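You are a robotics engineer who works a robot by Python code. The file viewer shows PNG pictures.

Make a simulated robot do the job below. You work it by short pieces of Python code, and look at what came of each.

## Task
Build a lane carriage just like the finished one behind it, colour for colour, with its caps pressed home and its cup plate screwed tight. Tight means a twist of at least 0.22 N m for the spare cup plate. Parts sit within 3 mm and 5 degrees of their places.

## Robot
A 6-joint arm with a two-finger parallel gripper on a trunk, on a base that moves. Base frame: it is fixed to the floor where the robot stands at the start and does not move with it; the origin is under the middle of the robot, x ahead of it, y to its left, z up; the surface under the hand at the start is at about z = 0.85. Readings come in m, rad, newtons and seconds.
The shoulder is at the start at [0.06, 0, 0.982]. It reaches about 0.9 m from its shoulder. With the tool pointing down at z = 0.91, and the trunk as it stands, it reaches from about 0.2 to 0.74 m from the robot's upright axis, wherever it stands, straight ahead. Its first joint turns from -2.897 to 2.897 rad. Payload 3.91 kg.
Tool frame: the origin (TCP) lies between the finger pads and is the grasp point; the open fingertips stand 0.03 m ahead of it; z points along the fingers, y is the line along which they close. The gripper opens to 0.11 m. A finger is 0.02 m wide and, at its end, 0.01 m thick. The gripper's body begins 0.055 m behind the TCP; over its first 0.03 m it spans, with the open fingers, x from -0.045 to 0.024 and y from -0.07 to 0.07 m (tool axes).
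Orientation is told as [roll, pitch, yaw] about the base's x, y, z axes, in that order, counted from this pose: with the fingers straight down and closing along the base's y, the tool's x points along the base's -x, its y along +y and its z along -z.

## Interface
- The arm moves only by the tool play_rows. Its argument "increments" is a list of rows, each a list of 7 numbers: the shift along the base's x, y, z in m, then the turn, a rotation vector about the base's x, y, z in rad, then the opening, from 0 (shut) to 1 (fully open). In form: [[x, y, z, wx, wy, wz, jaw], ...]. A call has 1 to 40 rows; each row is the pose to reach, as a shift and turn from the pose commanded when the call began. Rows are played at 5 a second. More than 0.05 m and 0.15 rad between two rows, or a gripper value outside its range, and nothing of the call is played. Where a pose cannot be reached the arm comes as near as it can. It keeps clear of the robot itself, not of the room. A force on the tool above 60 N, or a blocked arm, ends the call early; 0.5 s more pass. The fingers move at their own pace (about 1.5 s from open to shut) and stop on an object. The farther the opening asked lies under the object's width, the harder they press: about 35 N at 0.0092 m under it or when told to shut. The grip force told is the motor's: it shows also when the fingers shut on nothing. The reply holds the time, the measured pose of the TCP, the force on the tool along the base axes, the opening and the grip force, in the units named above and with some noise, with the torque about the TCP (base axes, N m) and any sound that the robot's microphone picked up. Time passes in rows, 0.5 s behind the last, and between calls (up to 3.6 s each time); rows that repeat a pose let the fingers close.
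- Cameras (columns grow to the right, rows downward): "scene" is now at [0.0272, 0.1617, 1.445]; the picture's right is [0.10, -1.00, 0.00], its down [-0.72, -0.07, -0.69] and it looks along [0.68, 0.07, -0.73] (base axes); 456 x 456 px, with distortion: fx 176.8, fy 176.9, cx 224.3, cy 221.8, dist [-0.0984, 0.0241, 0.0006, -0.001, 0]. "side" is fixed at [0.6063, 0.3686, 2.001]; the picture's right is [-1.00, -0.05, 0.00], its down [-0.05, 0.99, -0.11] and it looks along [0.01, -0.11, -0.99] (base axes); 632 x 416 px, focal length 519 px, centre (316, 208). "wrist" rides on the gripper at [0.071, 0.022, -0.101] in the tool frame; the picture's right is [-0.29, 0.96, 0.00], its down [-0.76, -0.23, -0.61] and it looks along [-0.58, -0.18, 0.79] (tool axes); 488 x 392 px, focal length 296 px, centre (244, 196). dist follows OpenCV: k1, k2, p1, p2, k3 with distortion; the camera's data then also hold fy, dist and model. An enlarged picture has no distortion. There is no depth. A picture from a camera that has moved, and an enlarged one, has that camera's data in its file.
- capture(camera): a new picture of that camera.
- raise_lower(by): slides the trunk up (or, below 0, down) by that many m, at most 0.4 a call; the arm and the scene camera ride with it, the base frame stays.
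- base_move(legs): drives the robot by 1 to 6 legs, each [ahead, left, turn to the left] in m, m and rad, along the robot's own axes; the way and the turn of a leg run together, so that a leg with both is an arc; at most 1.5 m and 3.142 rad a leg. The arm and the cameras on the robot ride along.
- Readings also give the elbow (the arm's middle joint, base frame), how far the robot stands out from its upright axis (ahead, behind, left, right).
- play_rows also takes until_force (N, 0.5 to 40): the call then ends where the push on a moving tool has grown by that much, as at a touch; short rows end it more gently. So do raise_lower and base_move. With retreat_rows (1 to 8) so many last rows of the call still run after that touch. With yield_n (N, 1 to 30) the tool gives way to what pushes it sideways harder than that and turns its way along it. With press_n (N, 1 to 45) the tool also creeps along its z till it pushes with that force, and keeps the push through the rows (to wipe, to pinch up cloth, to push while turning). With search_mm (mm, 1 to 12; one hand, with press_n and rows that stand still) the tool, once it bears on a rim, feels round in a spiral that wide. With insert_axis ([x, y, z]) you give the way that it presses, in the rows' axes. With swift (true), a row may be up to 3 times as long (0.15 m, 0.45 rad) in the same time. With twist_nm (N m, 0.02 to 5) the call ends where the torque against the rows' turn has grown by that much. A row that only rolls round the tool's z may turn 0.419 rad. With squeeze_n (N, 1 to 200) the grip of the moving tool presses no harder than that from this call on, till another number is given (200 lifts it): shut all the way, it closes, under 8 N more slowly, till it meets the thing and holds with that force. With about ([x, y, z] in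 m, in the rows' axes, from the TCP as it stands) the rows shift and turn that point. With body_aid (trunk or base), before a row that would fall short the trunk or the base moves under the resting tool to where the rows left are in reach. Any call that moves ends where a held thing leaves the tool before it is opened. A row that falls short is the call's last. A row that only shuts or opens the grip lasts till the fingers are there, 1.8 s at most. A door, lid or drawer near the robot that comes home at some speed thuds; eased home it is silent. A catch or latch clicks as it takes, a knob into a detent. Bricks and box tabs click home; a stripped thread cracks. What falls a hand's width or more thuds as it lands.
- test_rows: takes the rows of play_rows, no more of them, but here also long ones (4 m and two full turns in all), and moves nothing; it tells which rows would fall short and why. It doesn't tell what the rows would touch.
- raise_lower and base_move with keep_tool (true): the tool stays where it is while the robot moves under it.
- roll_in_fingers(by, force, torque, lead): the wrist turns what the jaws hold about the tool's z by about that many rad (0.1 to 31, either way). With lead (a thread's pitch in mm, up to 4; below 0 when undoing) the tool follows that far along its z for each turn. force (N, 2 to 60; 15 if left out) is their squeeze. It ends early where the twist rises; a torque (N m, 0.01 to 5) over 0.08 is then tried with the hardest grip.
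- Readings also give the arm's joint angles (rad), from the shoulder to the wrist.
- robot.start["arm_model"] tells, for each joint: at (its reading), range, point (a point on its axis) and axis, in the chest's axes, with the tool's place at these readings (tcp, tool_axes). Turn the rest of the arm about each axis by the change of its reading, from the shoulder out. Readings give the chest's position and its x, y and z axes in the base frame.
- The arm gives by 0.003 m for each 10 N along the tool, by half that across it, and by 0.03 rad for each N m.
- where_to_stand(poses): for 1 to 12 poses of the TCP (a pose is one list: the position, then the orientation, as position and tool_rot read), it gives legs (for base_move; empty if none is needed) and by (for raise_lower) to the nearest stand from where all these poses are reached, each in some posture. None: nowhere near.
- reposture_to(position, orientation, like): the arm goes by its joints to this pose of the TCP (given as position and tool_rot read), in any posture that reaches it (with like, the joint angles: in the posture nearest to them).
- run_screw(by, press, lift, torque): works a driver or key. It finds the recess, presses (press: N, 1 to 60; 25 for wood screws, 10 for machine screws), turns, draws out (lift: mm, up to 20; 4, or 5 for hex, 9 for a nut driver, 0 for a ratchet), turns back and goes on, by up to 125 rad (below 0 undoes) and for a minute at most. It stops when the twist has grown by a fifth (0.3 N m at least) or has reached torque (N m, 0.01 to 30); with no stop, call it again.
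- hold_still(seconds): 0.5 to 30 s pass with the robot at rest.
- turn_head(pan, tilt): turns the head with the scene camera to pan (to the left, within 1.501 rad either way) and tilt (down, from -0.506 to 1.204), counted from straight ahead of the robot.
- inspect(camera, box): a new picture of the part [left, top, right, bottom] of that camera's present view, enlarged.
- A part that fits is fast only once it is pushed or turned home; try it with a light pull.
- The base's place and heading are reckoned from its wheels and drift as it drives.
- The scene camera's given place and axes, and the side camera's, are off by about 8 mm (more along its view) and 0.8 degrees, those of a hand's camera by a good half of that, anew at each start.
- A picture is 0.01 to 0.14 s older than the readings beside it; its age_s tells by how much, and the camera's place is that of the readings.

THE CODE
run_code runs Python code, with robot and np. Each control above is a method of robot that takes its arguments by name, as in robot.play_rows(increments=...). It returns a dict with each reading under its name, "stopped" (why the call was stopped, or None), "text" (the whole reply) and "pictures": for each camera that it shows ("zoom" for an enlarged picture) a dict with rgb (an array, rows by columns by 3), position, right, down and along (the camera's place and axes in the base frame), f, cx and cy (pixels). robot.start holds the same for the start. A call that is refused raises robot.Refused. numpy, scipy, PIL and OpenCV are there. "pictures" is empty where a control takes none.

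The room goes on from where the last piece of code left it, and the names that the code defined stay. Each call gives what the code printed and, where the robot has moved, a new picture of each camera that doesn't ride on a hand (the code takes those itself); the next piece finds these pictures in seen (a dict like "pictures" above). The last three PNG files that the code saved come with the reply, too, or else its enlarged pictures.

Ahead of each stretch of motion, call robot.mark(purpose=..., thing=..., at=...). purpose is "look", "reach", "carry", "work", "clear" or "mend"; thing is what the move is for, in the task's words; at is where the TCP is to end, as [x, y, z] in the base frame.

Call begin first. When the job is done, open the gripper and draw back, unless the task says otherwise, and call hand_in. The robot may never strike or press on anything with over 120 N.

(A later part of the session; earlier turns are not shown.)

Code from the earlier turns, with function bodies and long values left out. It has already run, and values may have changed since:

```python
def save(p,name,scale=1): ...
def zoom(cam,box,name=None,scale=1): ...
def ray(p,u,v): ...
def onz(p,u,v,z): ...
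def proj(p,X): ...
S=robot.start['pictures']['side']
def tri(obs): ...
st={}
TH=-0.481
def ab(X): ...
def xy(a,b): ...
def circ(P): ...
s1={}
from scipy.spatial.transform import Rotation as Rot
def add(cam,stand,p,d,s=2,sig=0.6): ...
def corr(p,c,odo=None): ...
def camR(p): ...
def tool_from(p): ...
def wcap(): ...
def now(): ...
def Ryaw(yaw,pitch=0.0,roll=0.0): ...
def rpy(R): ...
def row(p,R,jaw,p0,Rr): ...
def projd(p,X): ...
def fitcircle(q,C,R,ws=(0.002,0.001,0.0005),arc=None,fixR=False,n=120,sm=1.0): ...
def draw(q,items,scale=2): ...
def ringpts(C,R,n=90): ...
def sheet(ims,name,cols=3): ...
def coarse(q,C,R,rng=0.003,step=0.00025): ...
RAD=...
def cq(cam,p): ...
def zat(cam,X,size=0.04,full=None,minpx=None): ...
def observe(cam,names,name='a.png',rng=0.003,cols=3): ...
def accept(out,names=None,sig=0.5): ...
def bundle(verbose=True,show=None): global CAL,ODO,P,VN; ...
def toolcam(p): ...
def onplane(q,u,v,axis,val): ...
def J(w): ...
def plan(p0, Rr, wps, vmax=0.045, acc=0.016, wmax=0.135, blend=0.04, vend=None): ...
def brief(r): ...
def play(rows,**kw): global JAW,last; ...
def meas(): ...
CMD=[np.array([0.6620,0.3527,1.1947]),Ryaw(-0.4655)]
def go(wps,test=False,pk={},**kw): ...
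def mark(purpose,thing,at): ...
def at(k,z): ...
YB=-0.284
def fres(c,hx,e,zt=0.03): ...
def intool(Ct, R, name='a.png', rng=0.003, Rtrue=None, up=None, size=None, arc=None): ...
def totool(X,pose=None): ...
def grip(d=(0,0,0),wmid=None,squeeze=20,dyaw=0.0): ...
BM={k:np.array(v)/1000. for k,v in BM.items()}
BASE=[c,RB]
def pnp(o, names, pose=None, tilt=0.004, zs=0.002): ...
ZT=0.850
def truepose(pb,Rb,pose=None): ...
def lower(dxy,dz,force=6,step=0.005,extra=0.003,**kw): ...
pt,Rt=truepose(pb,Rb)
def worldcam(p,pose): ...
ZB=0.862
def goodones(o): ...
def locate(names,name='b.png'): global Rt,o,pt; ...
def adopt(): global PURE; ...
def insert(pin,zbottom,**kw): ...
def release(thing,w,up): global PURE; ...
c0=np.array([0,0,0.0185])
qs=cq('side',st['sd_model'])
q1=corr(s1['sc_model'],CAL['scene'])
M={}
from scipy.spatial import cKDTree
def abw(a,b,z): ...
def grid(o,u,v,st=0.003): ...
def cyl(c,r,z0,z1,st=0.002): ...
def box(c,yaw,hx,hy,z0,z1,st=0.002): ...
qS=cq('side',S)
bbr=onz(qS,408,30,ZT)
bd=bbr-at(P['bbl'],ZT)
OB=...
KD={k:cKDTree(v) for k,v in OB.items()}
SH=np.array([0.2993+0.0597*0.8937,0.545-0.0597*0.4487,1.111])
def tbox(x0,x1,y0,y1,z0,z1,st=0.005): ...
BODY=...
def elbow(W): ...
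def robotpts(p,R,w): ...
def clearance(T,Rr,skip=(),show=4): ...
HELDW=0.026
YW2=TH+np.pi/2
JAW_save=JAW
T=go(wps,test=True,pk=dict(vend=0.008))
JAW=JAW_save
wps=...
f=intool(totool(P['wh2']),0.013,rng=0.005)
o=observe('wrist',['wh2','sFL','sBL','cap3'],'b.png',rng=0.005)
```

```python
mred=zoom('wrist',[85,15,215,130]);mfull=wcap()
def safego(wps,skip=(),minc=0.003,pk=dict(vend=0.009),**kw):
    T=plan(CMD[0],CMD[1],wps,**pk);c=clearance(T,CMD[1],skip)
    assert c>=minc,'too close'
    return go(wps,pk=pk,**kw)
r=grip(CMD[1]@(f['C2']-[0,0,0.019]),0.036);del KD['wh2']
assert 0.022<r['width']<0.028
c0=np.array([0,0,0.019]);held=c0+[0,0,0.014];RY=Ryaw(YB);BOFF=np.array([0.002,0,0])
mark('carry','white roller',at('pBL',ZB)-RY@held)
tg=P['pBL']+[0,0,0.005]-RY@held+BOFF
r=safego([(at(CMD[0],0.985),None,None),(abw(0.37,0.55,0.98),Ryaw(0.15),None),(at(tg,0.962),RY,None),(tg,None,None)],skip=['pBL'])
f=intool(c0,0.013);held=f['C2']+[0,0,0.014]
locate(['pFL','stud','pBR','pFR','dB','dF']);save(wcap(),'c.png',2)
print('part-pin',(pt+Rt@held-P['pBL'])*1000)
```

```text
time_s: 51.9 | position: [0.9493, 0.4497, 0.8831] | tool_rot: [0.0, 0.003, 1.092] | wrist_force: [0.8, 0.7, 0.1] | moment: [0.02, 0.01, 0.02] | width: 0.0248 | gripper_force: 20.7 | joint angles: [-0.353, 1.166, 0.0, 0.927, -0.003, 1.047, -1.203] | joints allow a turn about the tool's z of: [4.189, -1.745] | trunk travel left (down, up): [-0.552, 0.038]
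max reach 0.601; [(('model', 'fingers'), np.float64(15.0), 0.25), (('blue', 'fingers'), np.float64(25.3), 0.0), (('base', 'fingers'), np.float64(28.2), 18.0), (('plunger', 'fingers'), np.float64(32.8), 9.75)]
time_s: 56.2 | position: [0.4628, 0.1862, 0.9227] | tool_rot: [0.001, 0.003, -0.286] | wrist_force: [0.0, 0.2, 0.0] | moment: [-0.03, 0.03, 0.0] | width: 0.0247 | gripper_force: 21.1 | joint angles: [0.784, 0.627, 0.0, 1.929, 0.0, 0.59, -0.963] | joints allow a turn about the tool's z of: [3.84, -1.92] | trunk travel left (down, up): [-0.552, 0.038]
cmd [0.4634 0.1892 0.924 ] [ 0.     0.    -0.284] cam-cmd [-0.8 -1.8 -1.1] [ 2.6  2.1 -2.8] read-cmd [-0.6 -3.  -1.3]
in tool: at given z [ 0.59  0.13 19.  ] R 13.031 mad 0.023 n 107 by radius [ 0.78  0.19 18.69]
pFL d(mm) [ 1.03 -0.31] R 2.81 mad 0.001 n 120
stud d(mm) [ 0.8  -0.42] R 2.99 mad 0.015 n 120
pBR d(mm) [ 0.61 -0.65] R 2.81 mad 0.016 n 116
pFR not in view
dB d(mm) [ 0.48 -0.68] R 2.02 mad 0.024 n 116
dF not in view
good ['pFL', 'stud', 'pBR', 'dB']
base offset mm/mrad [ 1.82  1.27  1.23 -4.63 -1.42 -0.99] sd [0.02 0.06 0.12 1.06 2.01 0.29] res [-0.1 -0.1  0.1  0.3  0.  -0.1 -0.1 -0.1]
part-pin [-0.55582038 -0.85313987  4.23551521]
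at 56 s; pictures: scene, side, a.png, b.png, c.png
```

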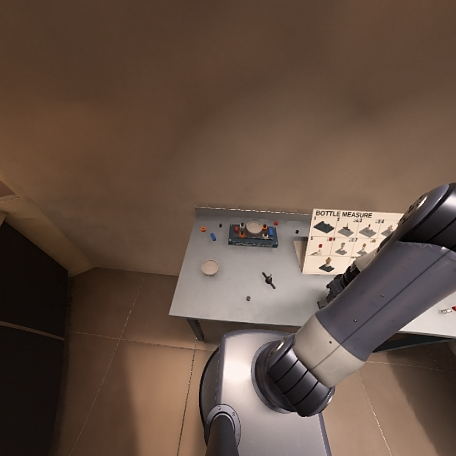

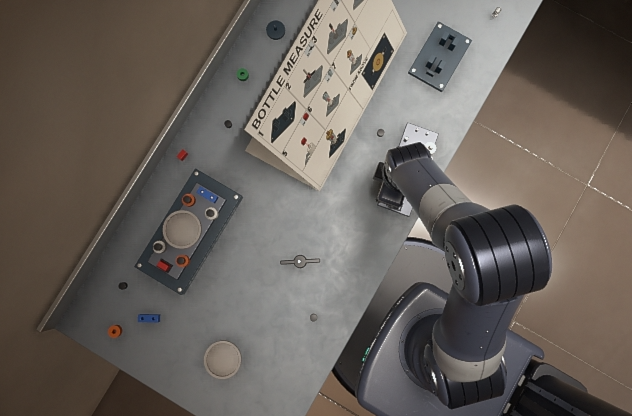

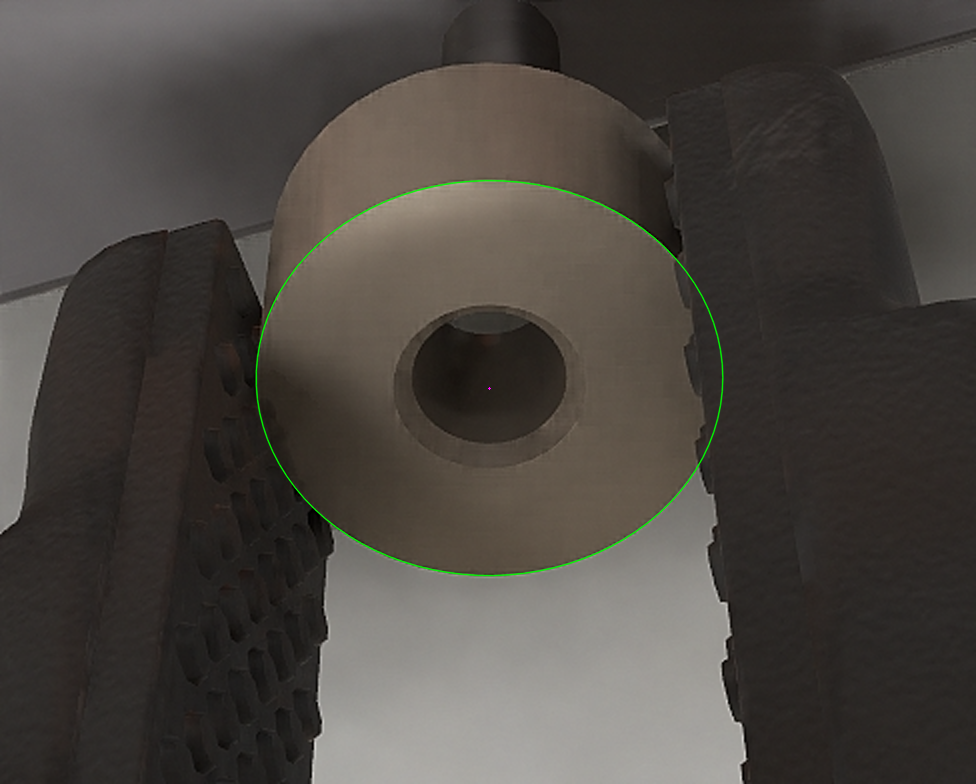

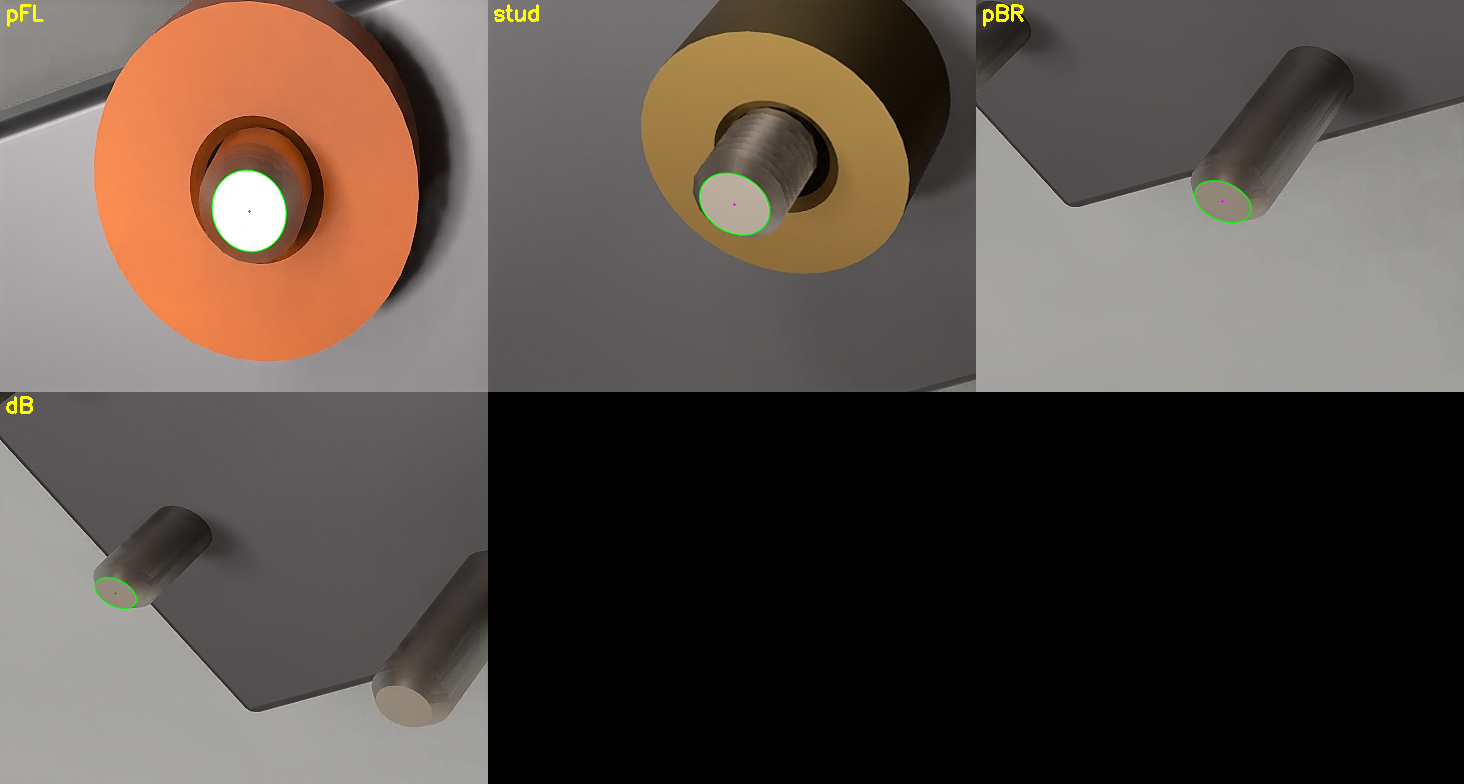

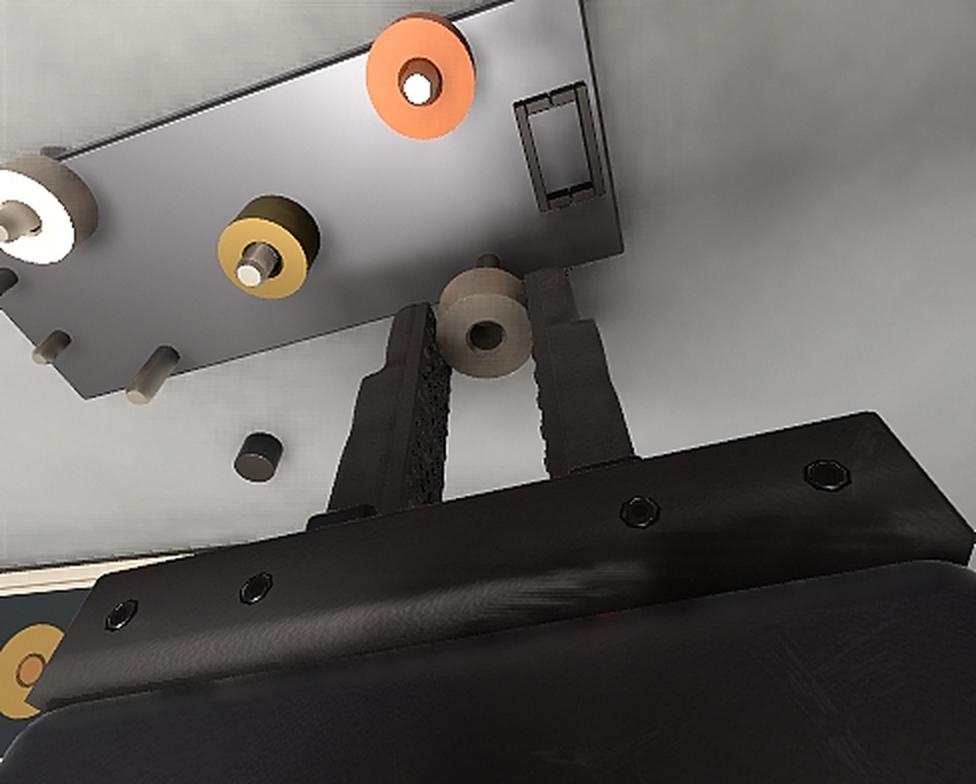

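```python
pk3=zoom('wrist',[245,38,315,108]);pk3pose=(pt.copy(),Rt.copy())
oc=observe('wrist',['cap1'],'b.png');accept(oc,goodones(oc));accept(o,goodones(o))
r=insert('pBL',ZB)
f=intool(c0,0.013)
locate(['stud','pFL','pBL','pBR']);save(wcap(),'b.png',2)
d=(pt+Rt@f['C2']-P['pBL'])*1000;print('part top - pin top',d)
assert -11<d[2]<-9
s=bundle(show=['or2','cap1','cap2','cap3','cap4','red','cup','stud','bh1','bh2'])
for k in BM: P[k]=BASE[0]+BASE[1]@BM[k]
r=release('white roller',0.034,0.95)
mark('reach','orange roller',at('or2',ZT+0.033))
r=safego([(at(CMD[0],0.965),None,None),(abw(0.37,0.57,0.98),None,J(0.04)),(at('or2',0.96),None,J(0.044)),(at('or2',ZT+0.0345),None,None)],pk=dict(vend=0.008))
f=intool(totool(P['or2']),0.013,rng=0.005)
save(wcap(),'c.png',2)
```

```text
cap1 d(mm) [ 0.42 -0.23] R 7.91 mad 0.018 n 114
time_s: 58.2 | position: [0.4628, 0.1865, 0.8948] | tool_rot: [0.001, 0.003, -0.286] | wrist_force: [0.4, 0.4, 4.8] | moment: [0.05, 0.0, 0.0] | width: 0.0247 | gripper_force: 20.6 | joint angles: [0.782, 0.705, 0.0, 1.93, 0.002, 0.508, -0.963] | joints allow a turn about the tool's z of: [3.84, -1.92] | trunk travel left (down, up): [-0.552, 0.038]
stopped: None | went down 27.7 of 28.3 mm xy dev [ 0.  -1.3  0. ]
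in tool: at given z [ 0.59  0.12 19.  ] R 13.023 mad 0.025 n 111 by radius [ 0.73  0.16 18.77]
stud d(mm) [-0.51 -0.75] R 3.01 mad 0.017 n 120
pFL d(mm) [-0.4  -0.38] R 2.82 mad 0.014 n 120
pBL d(mm) [-0.17 -0.6 ] R 2.83 mad 0.026 n 117
pBR d(mm) [-0.61 -1.13] R 2.83 mad 0.016 n 118
good ['stud', 'pFL', 'pBL', 'pBR']
base offset mm/mrad [ 0.12 -0.01  0.37 -4.97 -0.91 -1.22] sd [0.02 0.05 0.09 0.9  2.12 0.31] res [-0.1  0.2  0.  -0.   0.  -0.   0.  -0.1]
part top - pin top [-0.14614436  0.08162867 -9.76700655]
rms 0.42 worst [('wrist', 'or2', np.float64(1.4)), ('wrist', 'cap1', np.float64(1.3)), ('scene', 'cap1', np.float64(0.9))]
side [-5.8 -1.8 -3.4 -3.5 -1.4 -6. ] [3.  3.2 1.  2.7 2.5 1.4]
scene [ 0.4 -2.8 -2.6 16.9 12.   4.8] [1.2 1.2 0.8 1.4 1.5 1.3]
wrist [ -1.2  -1.5 -12.9  -5.5   6.6   3.2] [0.2 0.3 0.3 1.6 1.3 1. ]
  view [ 0.8  0.2 -0.8 -0.   0.6  0.2]
  view [-0.5  0.4  0.1 -0.7 -0.4  0.5]
  view [ 0.6 -0.1  0.5  0.1  0.7 -0.1]
  view [-0.1  0.2  0.  -0.2 -0.1 -0. ]
  view [-0.1 -0.1 -0.1  0.  -0.2  0. ]
  view [-0.2 -0.6 -0.3 -0.3  1.  -1.6]
bh1 [0.9761 0.5064 0.8665] [0.8 0.6 1.2] [0.631 0.901 0.866]
bh2 [0.9519 0.5052 0.8665] [0.8 0.6 1.2] [0.61  0.888 0.866]
cap1 [0.4839 0.062  0.8628] [0.4 0.4 0.5] [0.4   0.279 0.863]
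cap2 [0.6077 0.481  0.8628] [0.4 0.3 0.5] [0.316 0.708 0.863]
cap3 [1.0284 0.4405 0.8628] [0.7 0.5 0.5] [0.708 0.866 0.863]
cap4 [0.8288 0.0645 0.8628] [0.6 0.5 0.5] [0.705 0.441 0.863]
cup [0.7953 0.5806 0.8734] [0.5 0.4 0.7] [0.436 0.883 0.873]
or2 [1.0348 0.5383 0.8643] [0.7 0.6 0.5] [0.668 0.956 0.864]
red [0.9256 0.1424 0.869 ] [0.9 0.8 1.6] [0.755 0.555 0.869]
stud [0.4179 0.1415 0.8901] [0.3 0.4 0.5] [0.305 0.319 0.89 ]
local offset [-2.06118593 -1.06352836 -0.        ]
time_s: 60.0 | position: [0.4638, 0.1867, 0.8951] | tool_rot: [0.003, 0.003, -0.285] | wrist_force: [0.2, -1.0, 0.6] | mean force: [-0.02, 0.0, -0.04] | moment: [-0.01, 0.02, -0.02] | width: 0.0335 | gripper_force: 0.1 | joint angles: [0.778, 0.707, 0.0, 1.932, -0.002, 0.506, -0.958] | joints allow a turn about the tool's z of: [3.84, -1.92] | trunk travel left (down, up): [-0.552, 0.038]
max reach 0.683; [(('pBL', 'fingers'), np.float64(2.6), 0.0), (('or2', 'fingers'), np.float64(8.1), 20.5), (('base', 'fingers'), np.float64(12.5), 0.0), (('blue', 'fingers'), np.float64(27.6), 21.0)]
Traceback (most recent call last):
  File "code35", line 13, in <module>
    r=safego([(at(CMD[0],0.965),None,None),(abw(0.37,0.57,0.98),None,J(0.04)),(at('or2',0.96),None,J(0.044)),(at('or2',ZT+0.0345),None,None)],pk=dict(vend=0.008))
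  File "code34", line 5, in safego
    assert c>=minc,'too close'
           ^^^^^^^
AssertionError: too close
at 60 s; pictures: scene, side, a.png, b.png
```

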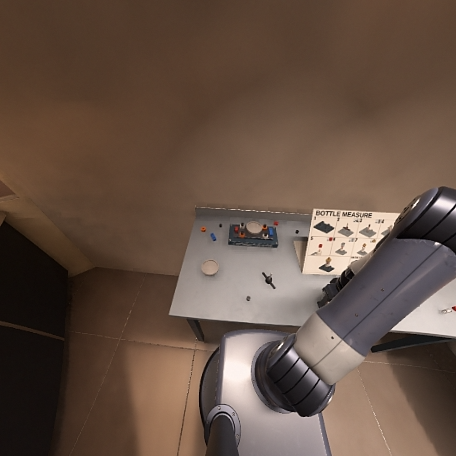

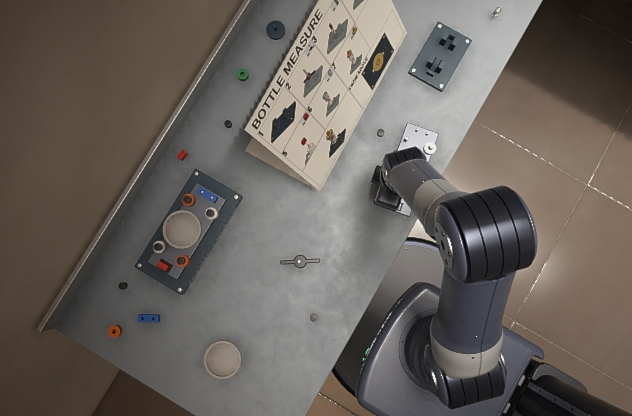

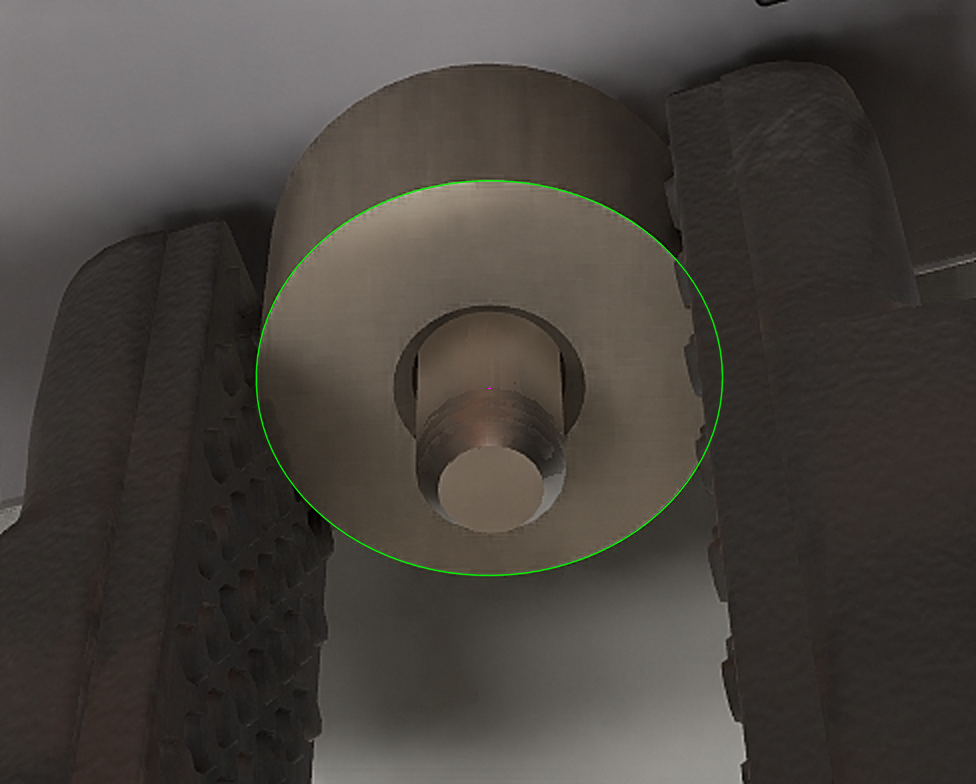

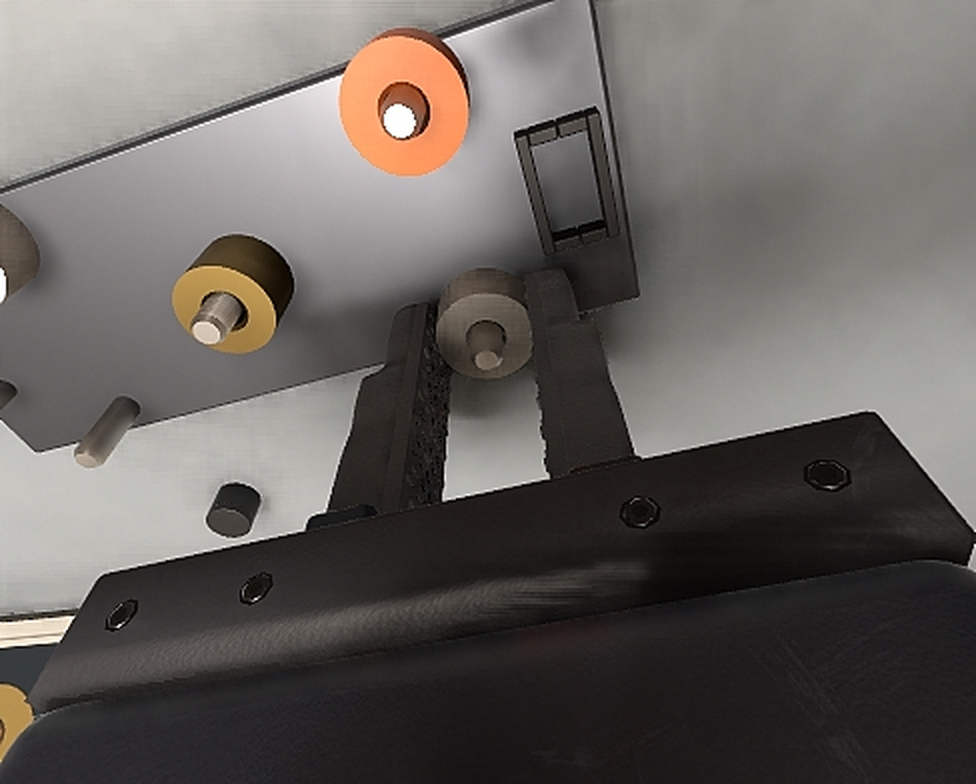

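```python
mark('reach','orange roller',at('or2',ZT+0.033))
r=safego([(at(CMD[0],0.965),None,None),(abw(0.37,0.57,0.98),None,J(0.04)),(at('or2',0.96),None,J(0.044)),(at('or2',ZT+0.0345),None,None)],pk=dict(vend=0.008),minc=0.002)
f=intool(totool(P['or2']),0.013,rng=0.005)
o=observe('wrist',['or2','bh1','bh2','cap3'],'b.png',rng=0.004)
save(wcap(),'c.png',2)
```

```text
max reach 0.683; [(('pBL', 'fingers'), np.float64(2.6), 0.0), (('or2', 'fingers'), np.float64(8.1), 20.5), (('base', 'fingers'), np.float64(12.5), 0.0), (('blue', 'fingers'), np.float64(27.6), 21.0)]
time_s: 64.8 | position: [1.034, 0.5378, 0.8832] | tool_rot: [0.0, 0.001, -0.286] | wrist_force: [-0.5, 0.1, -0.6] | moment: [0.0, -0.03, 0.03] | width: 0.0426 | gripper_force: 0.1 | joint angles: [-0.492, 1.457, 0.0, 0.309, 0.002, 1.375, 0.314] | joints allow a turn about the tool's z of: [2.618, -3.316] | trunk travel left (down, up): [-0.552, 0.038]
cmd [1.0348 0.5383 0.8845] [ 0.     0.    -0.284] cam-cmd [-0.   0.8 -0.1] [ 2.5  1.1 -3.2] read-cmd [-0.8 -0.5 -1.3]
in tool: at given z [-1.07 -1.18 20.21] R 13.209 mad 0.011 n 118 by radius [ 0.21 -0.79 18.15]
or2 d(mm) [ 0.58 -0.55] R 13.19 mad 0.015 n 119
bh1 d(mm) [-0.32 -0.54] R 3.54 mad 0.025 n 120
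bh2 d(mm) [-0.32 -0.59] R 3.54 mad 0.022 n 120
cap3 d(mm) [ 0.54 -2.26] R 8.03 mad 0.019 n 117
at 65 s; pictures: scene, side, a.png, b.png, c.png
```

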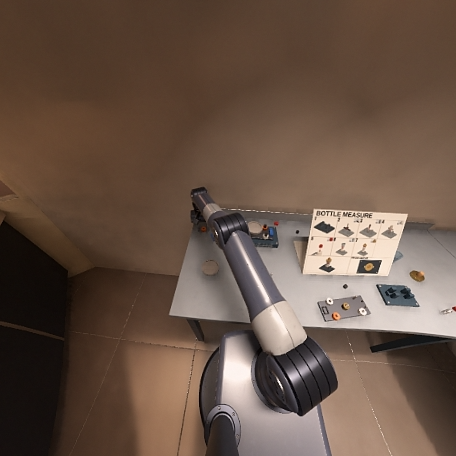

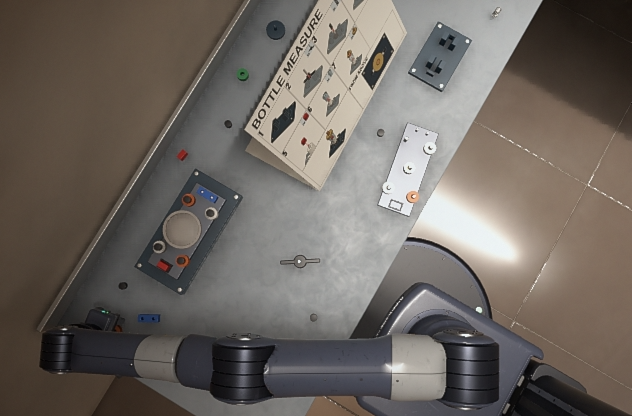

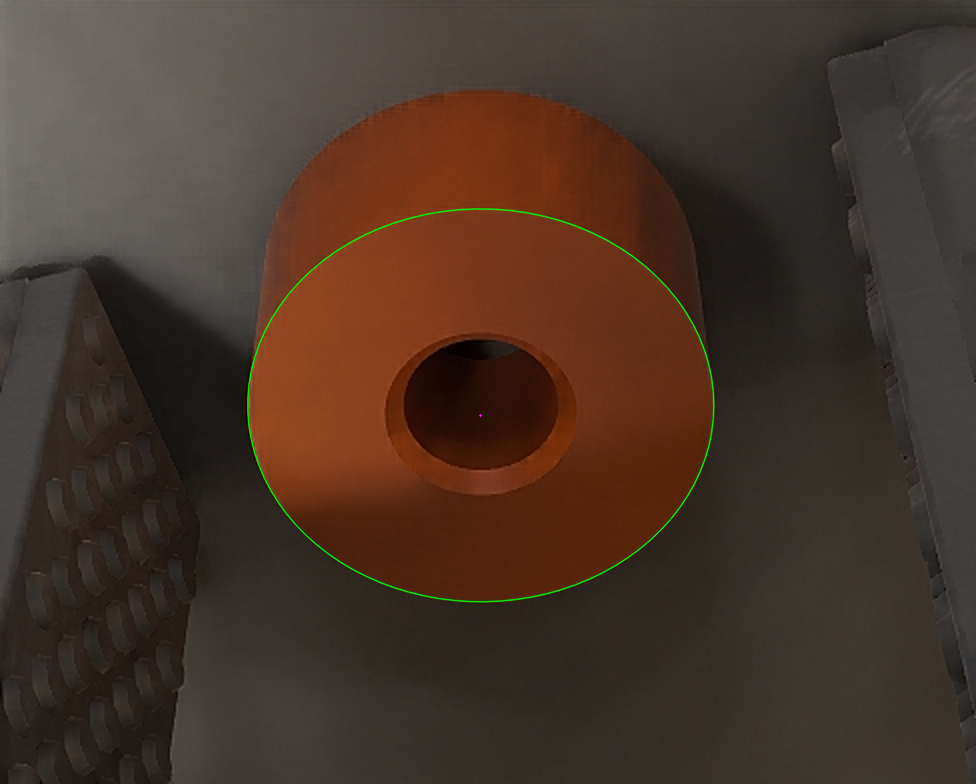

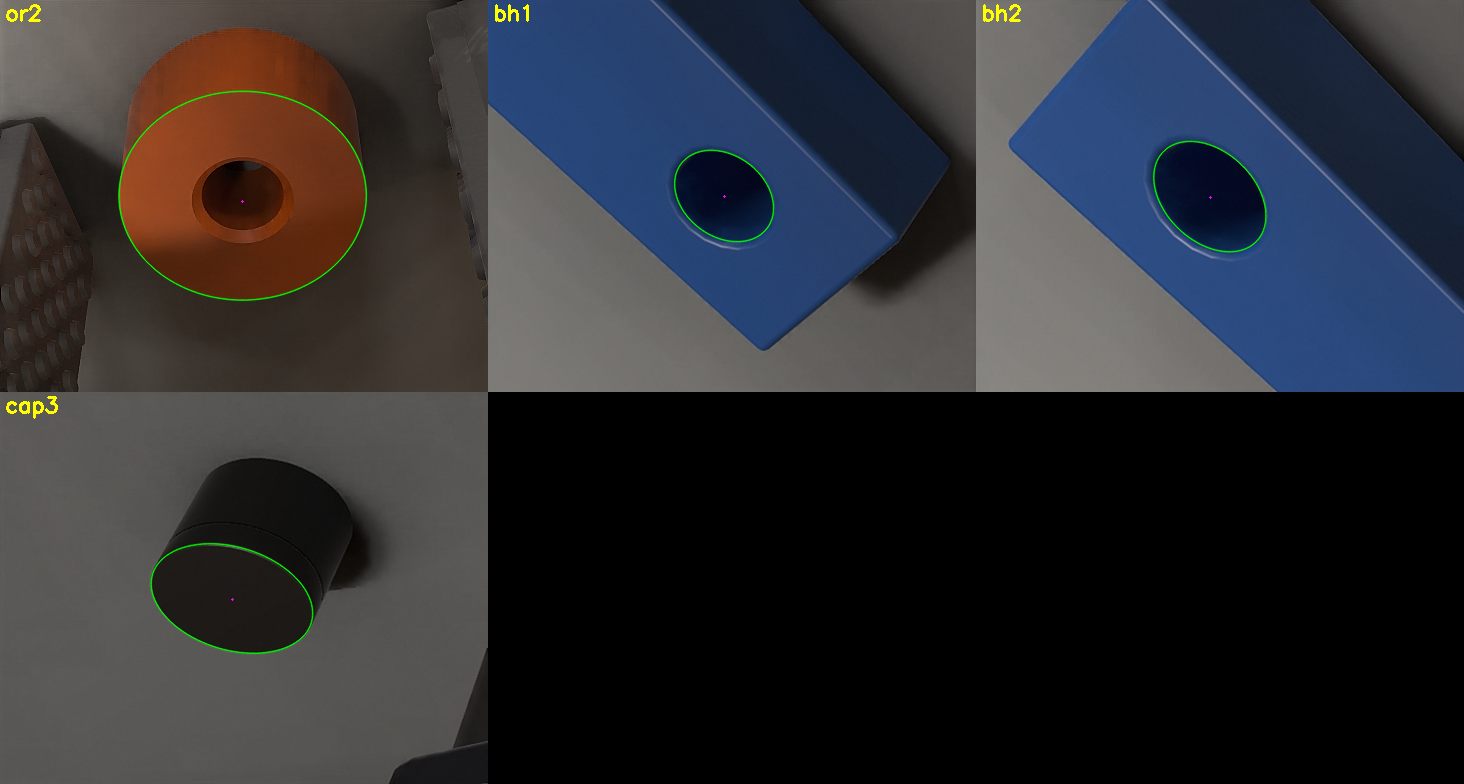

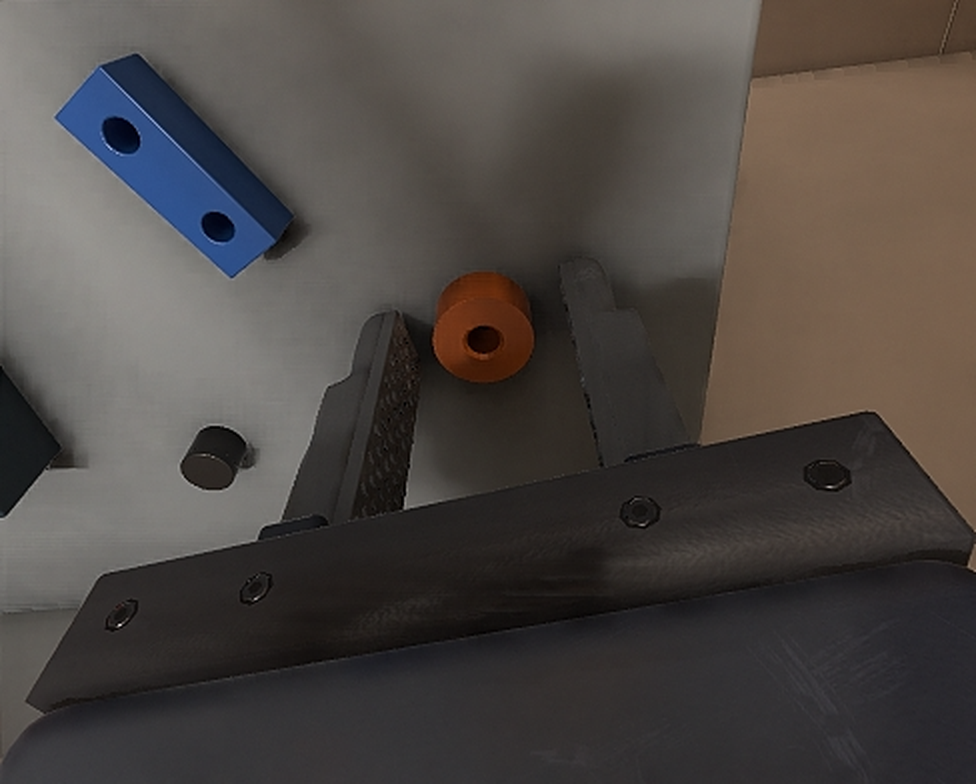

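```python
accept(o,sig=1);bl0=zoom('wrist',[20,20,155,145])
r=grip(CMD[1]@(f['C2']-[0,0,0.019]),0.036);del KD['or2']
assert 0.022<r['width']<0.028
c0=np.array([0,0,0.019]);held=c0+[0,0,0.014];BOFF=np.array([0.002,0.0005,0])
mark('carry','orange roller',at('pBR',ZB)-RY@held)
tg=P['pBR']+[0,0,0.005]-RY@held+BOFF
r=safego([(at(CMD[0],0.96),None,None),(abw(0.36,0.55,0.985),None,None),(at(tg,0.962),RY,None),(tg,None,None)],skip=['pBR'])
f=intool(c0,0.013);held=f['C2']+[0,0,0.014]
locate(['pBL','stud','pFR','dB','dF']);save(wcap(),'c.png',2)
print('part-pin',(pt+Rt@held-P['pBR'])*1000)
```

```text
time_s: 67.1 | position: [1.0339, 0.5357, 0.8828] | tool_rot: [-0.004, 0.0, -0.288] | wrist_force: [0.3, -0.3, -0.4] | moment: [0.01, 0.0, 0.02] | width: 0.025 | gripper_force: 20.9 | joint angles: [-0.49, 1.449, 0.0, 0.321, -0.003, 1.372, 0.314] | joints allow a turn about the tool's z of: [2.618, -3.316] | trunk travel left (down, up): [-0.552, 0.038]
max reach 0.682; [(('base', 'fingers'), np.float64(20.5), 23.0), (('blue', 'fingers'), np.float64(31.5), 0.0), (('plunger', 'fingers'), np.float64(32.7), 11.0)]
time_s: 72.8 | position: [0.4297, 0.0765, 0.9209] | tool_rot: [-0.003, 0.0, -0.287] | wrist_force: [0.9, -0.4, 0.3] | moment: [0.01, 0.02, -0.04] | width: 0.025 | gripper_force: 21.0 | joint angles: [0.932, 0.787, 0.0, 1.59, -0.002, 0.761, -1.108] | joints allow a turn about the tool's z of: [4.014, -1.92] | trunk travel left (down, up): [-0.552, 0.038]
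cmd [0.4305 0.0785 0.924 ] [ 0.     0.    -0.284] cam-cmd [-1.7 -0.6 -1.8] [-1.9  2.2 -4.6] read-cmd [-0.8 -2.  -3.1]
in tool: at given z [ 0.09 -0.03 19.  ] R 13.081 mad 0.019 n 104 by radius [ 0.59  0.11 18.2 ]
pBL d(mm) [ 0.87 -0.01] R 2.81 mad 0.014 n 116
stud d(mm) [ 0.67 -0.11] R 3.00 mad 0.016 n 120
pFR d(mm) [ 0.45 -0.23] R 2.82 mad 0.008 n 120
dB d(mm) [ 0.48 -0.41] R 2.02 mad 0.002 n 120
dF d(mm) [ 0.42 -0.34] R 2.02 mad 0.002 n 120
good ['pBL', 'stud', 'pFR', 'dB', 'dF']
base offset mm/mrad [ 1.92  0.43  2.41  1.65 -1.8   3.24] sd [0.02 0.02 0.04 0.77 1.47 0.27] res [-0.1 -0.   0.   0.   0.1 -0.1  0.3 -0.  -0.3  0. ]
part-pin [-0.6472794   0.31171564  3.47405194]
at 73 s; pictures: scene, side, a.png, b.png, c.png
```

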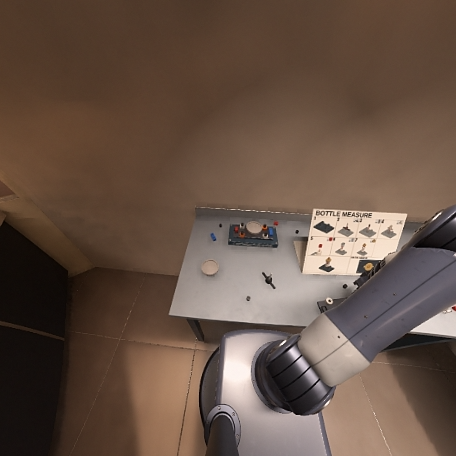

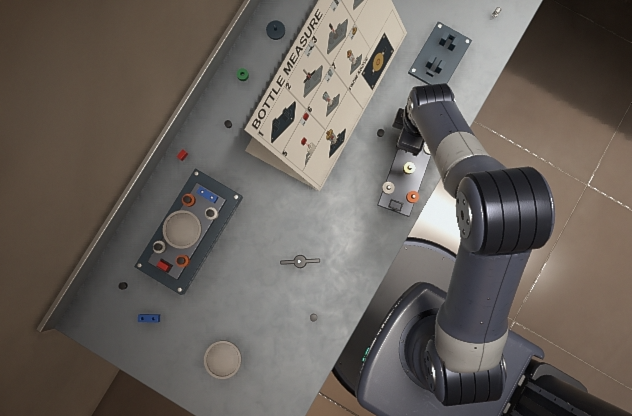

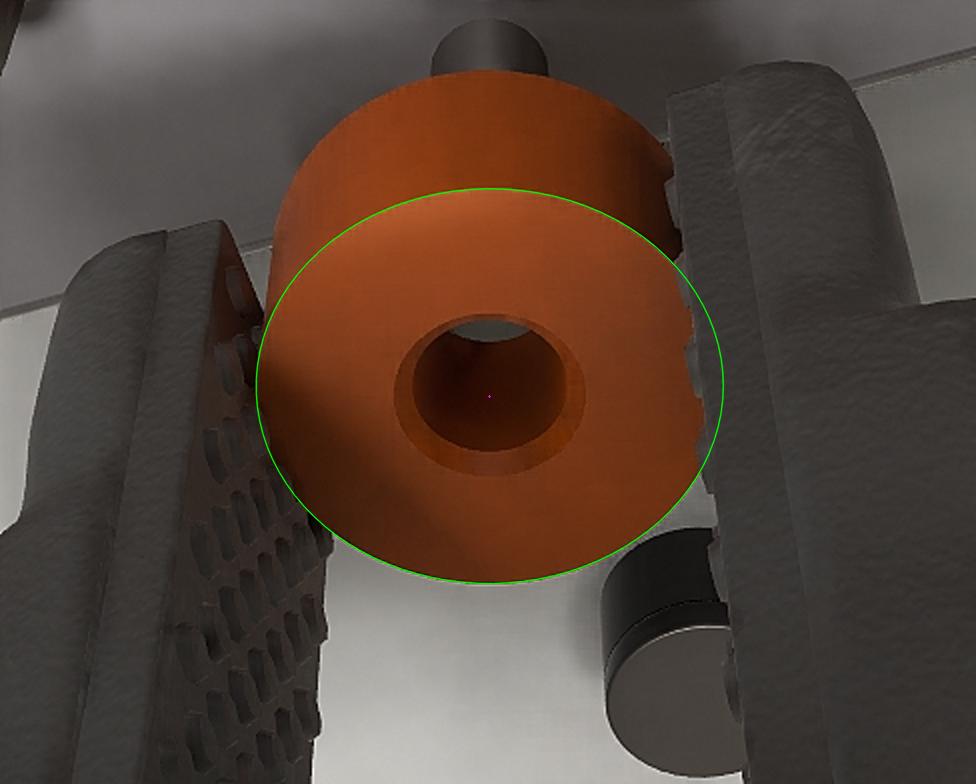

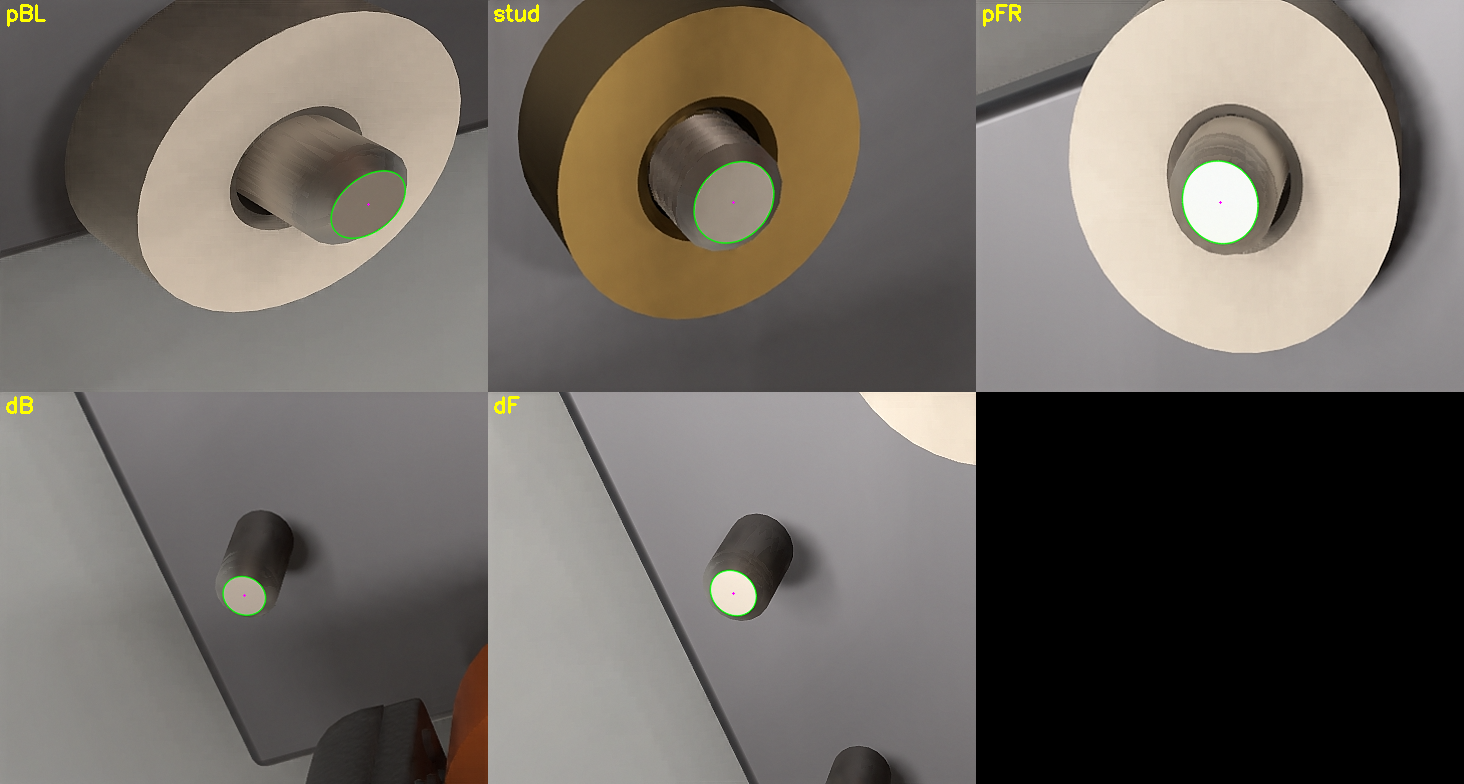

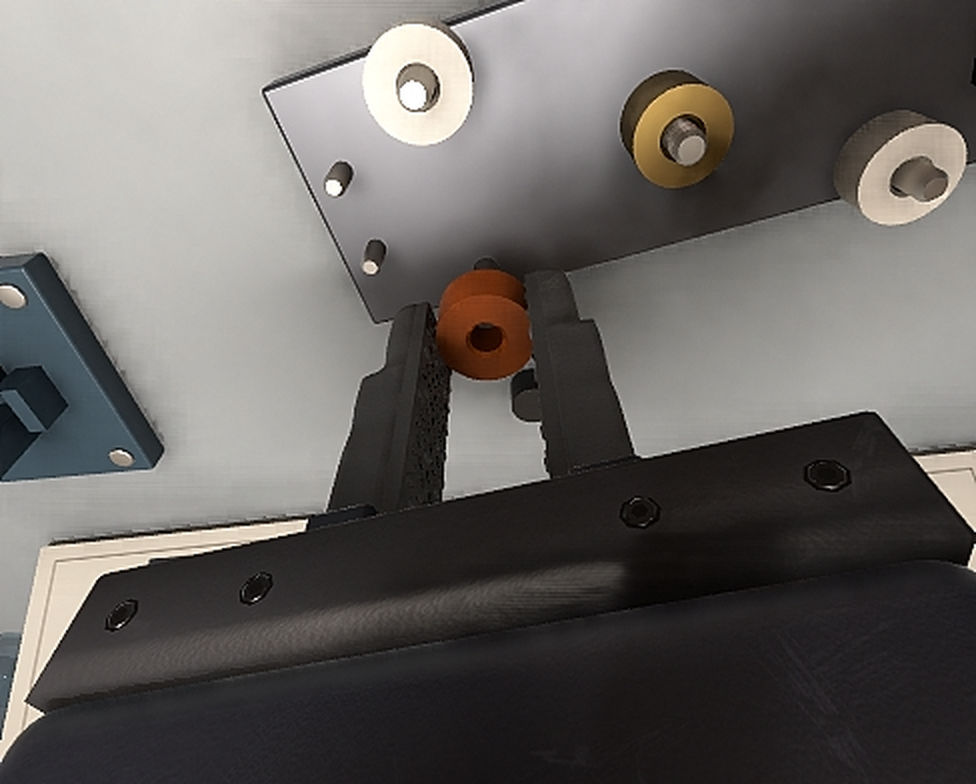

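```python
accept(o,goodones(o))
r=insert('pBR',ZB,force=4,extra=0.005)
f=intool(c0,0.013)
locate(['stud','pFR','pBR','dF']);save(wcap(),'b.png',2)
d=(pt+Rt@f['C2']-P['pBR'])*1000;print('part top - pin top',d)
assert -11<d[2]<-9
r=release('orange roller',0.034,0.94)
mark('reach','cap',at('cap1',ZT+0.033))
r=safego([(at(CMD[0],0.94),None,None),(at('cap1',0.94)+BOFF,None,None),(at('cap1',ZT+0.035)+BOFF,None,None)],pk=dict(vend=0.008,blend=0.022),minc=0.002)
f=intool(totool(P['cap1']+BOFF),0.0079,rng=0.004,size=0.036)
locate(['pBR','dB','stud'],'d.png');print('cap1 by pins',totool(P['cap1'],(pt,Rt))*1000)
save(wcap(),'c.png',2)
```

```text
time_s: 75.0 | position: [0.4305, 0.0756, 0.8966] | tool_rot: [-0.003, 0.002, -0.287] | wrist_force: [-1.4, -2.0, -0.6] | moment: [-0.05, 0.02, 0.03] | width: 0.025 | gripper_force: 20.8 | joint angles: [0.929, 0.841, 0.0, 1.592, -0.005, 0.705, -1.103] | joints allow a turn about the tool's z of: [4.014, -1.92] | trunk travel left (down, up): [-0.552, 0.038] | stopped in row 8: the force on the tool changed by as much as was asked; the commanded pose now lies on the row's line, as far along as the tool got
stopped: stopped in row 8: the force on the tool changed by as much as was asked; the commanded pose now lies on the row's line, as far along as the tool got | went down 25.5 of 27.5 mm xy dev [ 1.2 -0.8  0. ]
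in tool: at given z [ 0.09 -0.04 19.  ] R 13.088 mad 0.018 n 106 by radius [ 0.62  0.12 18.13]
stud d(mm) [-0.01 -0.02] R 2.96 mad 0.013 n 118
pFR d(mm) [0.35 0.3 ] R 2.79 mad 0.004 n 120
pBR d(mm) [0.01 0.4 ] R 2.80 mad 0.026 n 116
dF d(mm) [0.32 0.43] R 2.00 mad 0.001 n 120
good ['stud', 'pFR', 'pBR', 'dF']
base offset mm/mrad [-0.58 -0.37 -0.38  1.28 -2.89  3.78] sd [0.04 0.02 0.1  1.38 2.1  0.58] res [ 0.   0.   0.1  0.   0.  -0.3 -0.2  0.1]
part top - pin top [ 0.28910747  0.33657756 -7.49019068]
Traceback (most recent call last):
  File "code38", line 7, in <module>
    assert -11<d[2]<-9
           ^^^^^^^^^^^
AssertionError
at 75 s; pictures: scene, side, a.png, b.png
```

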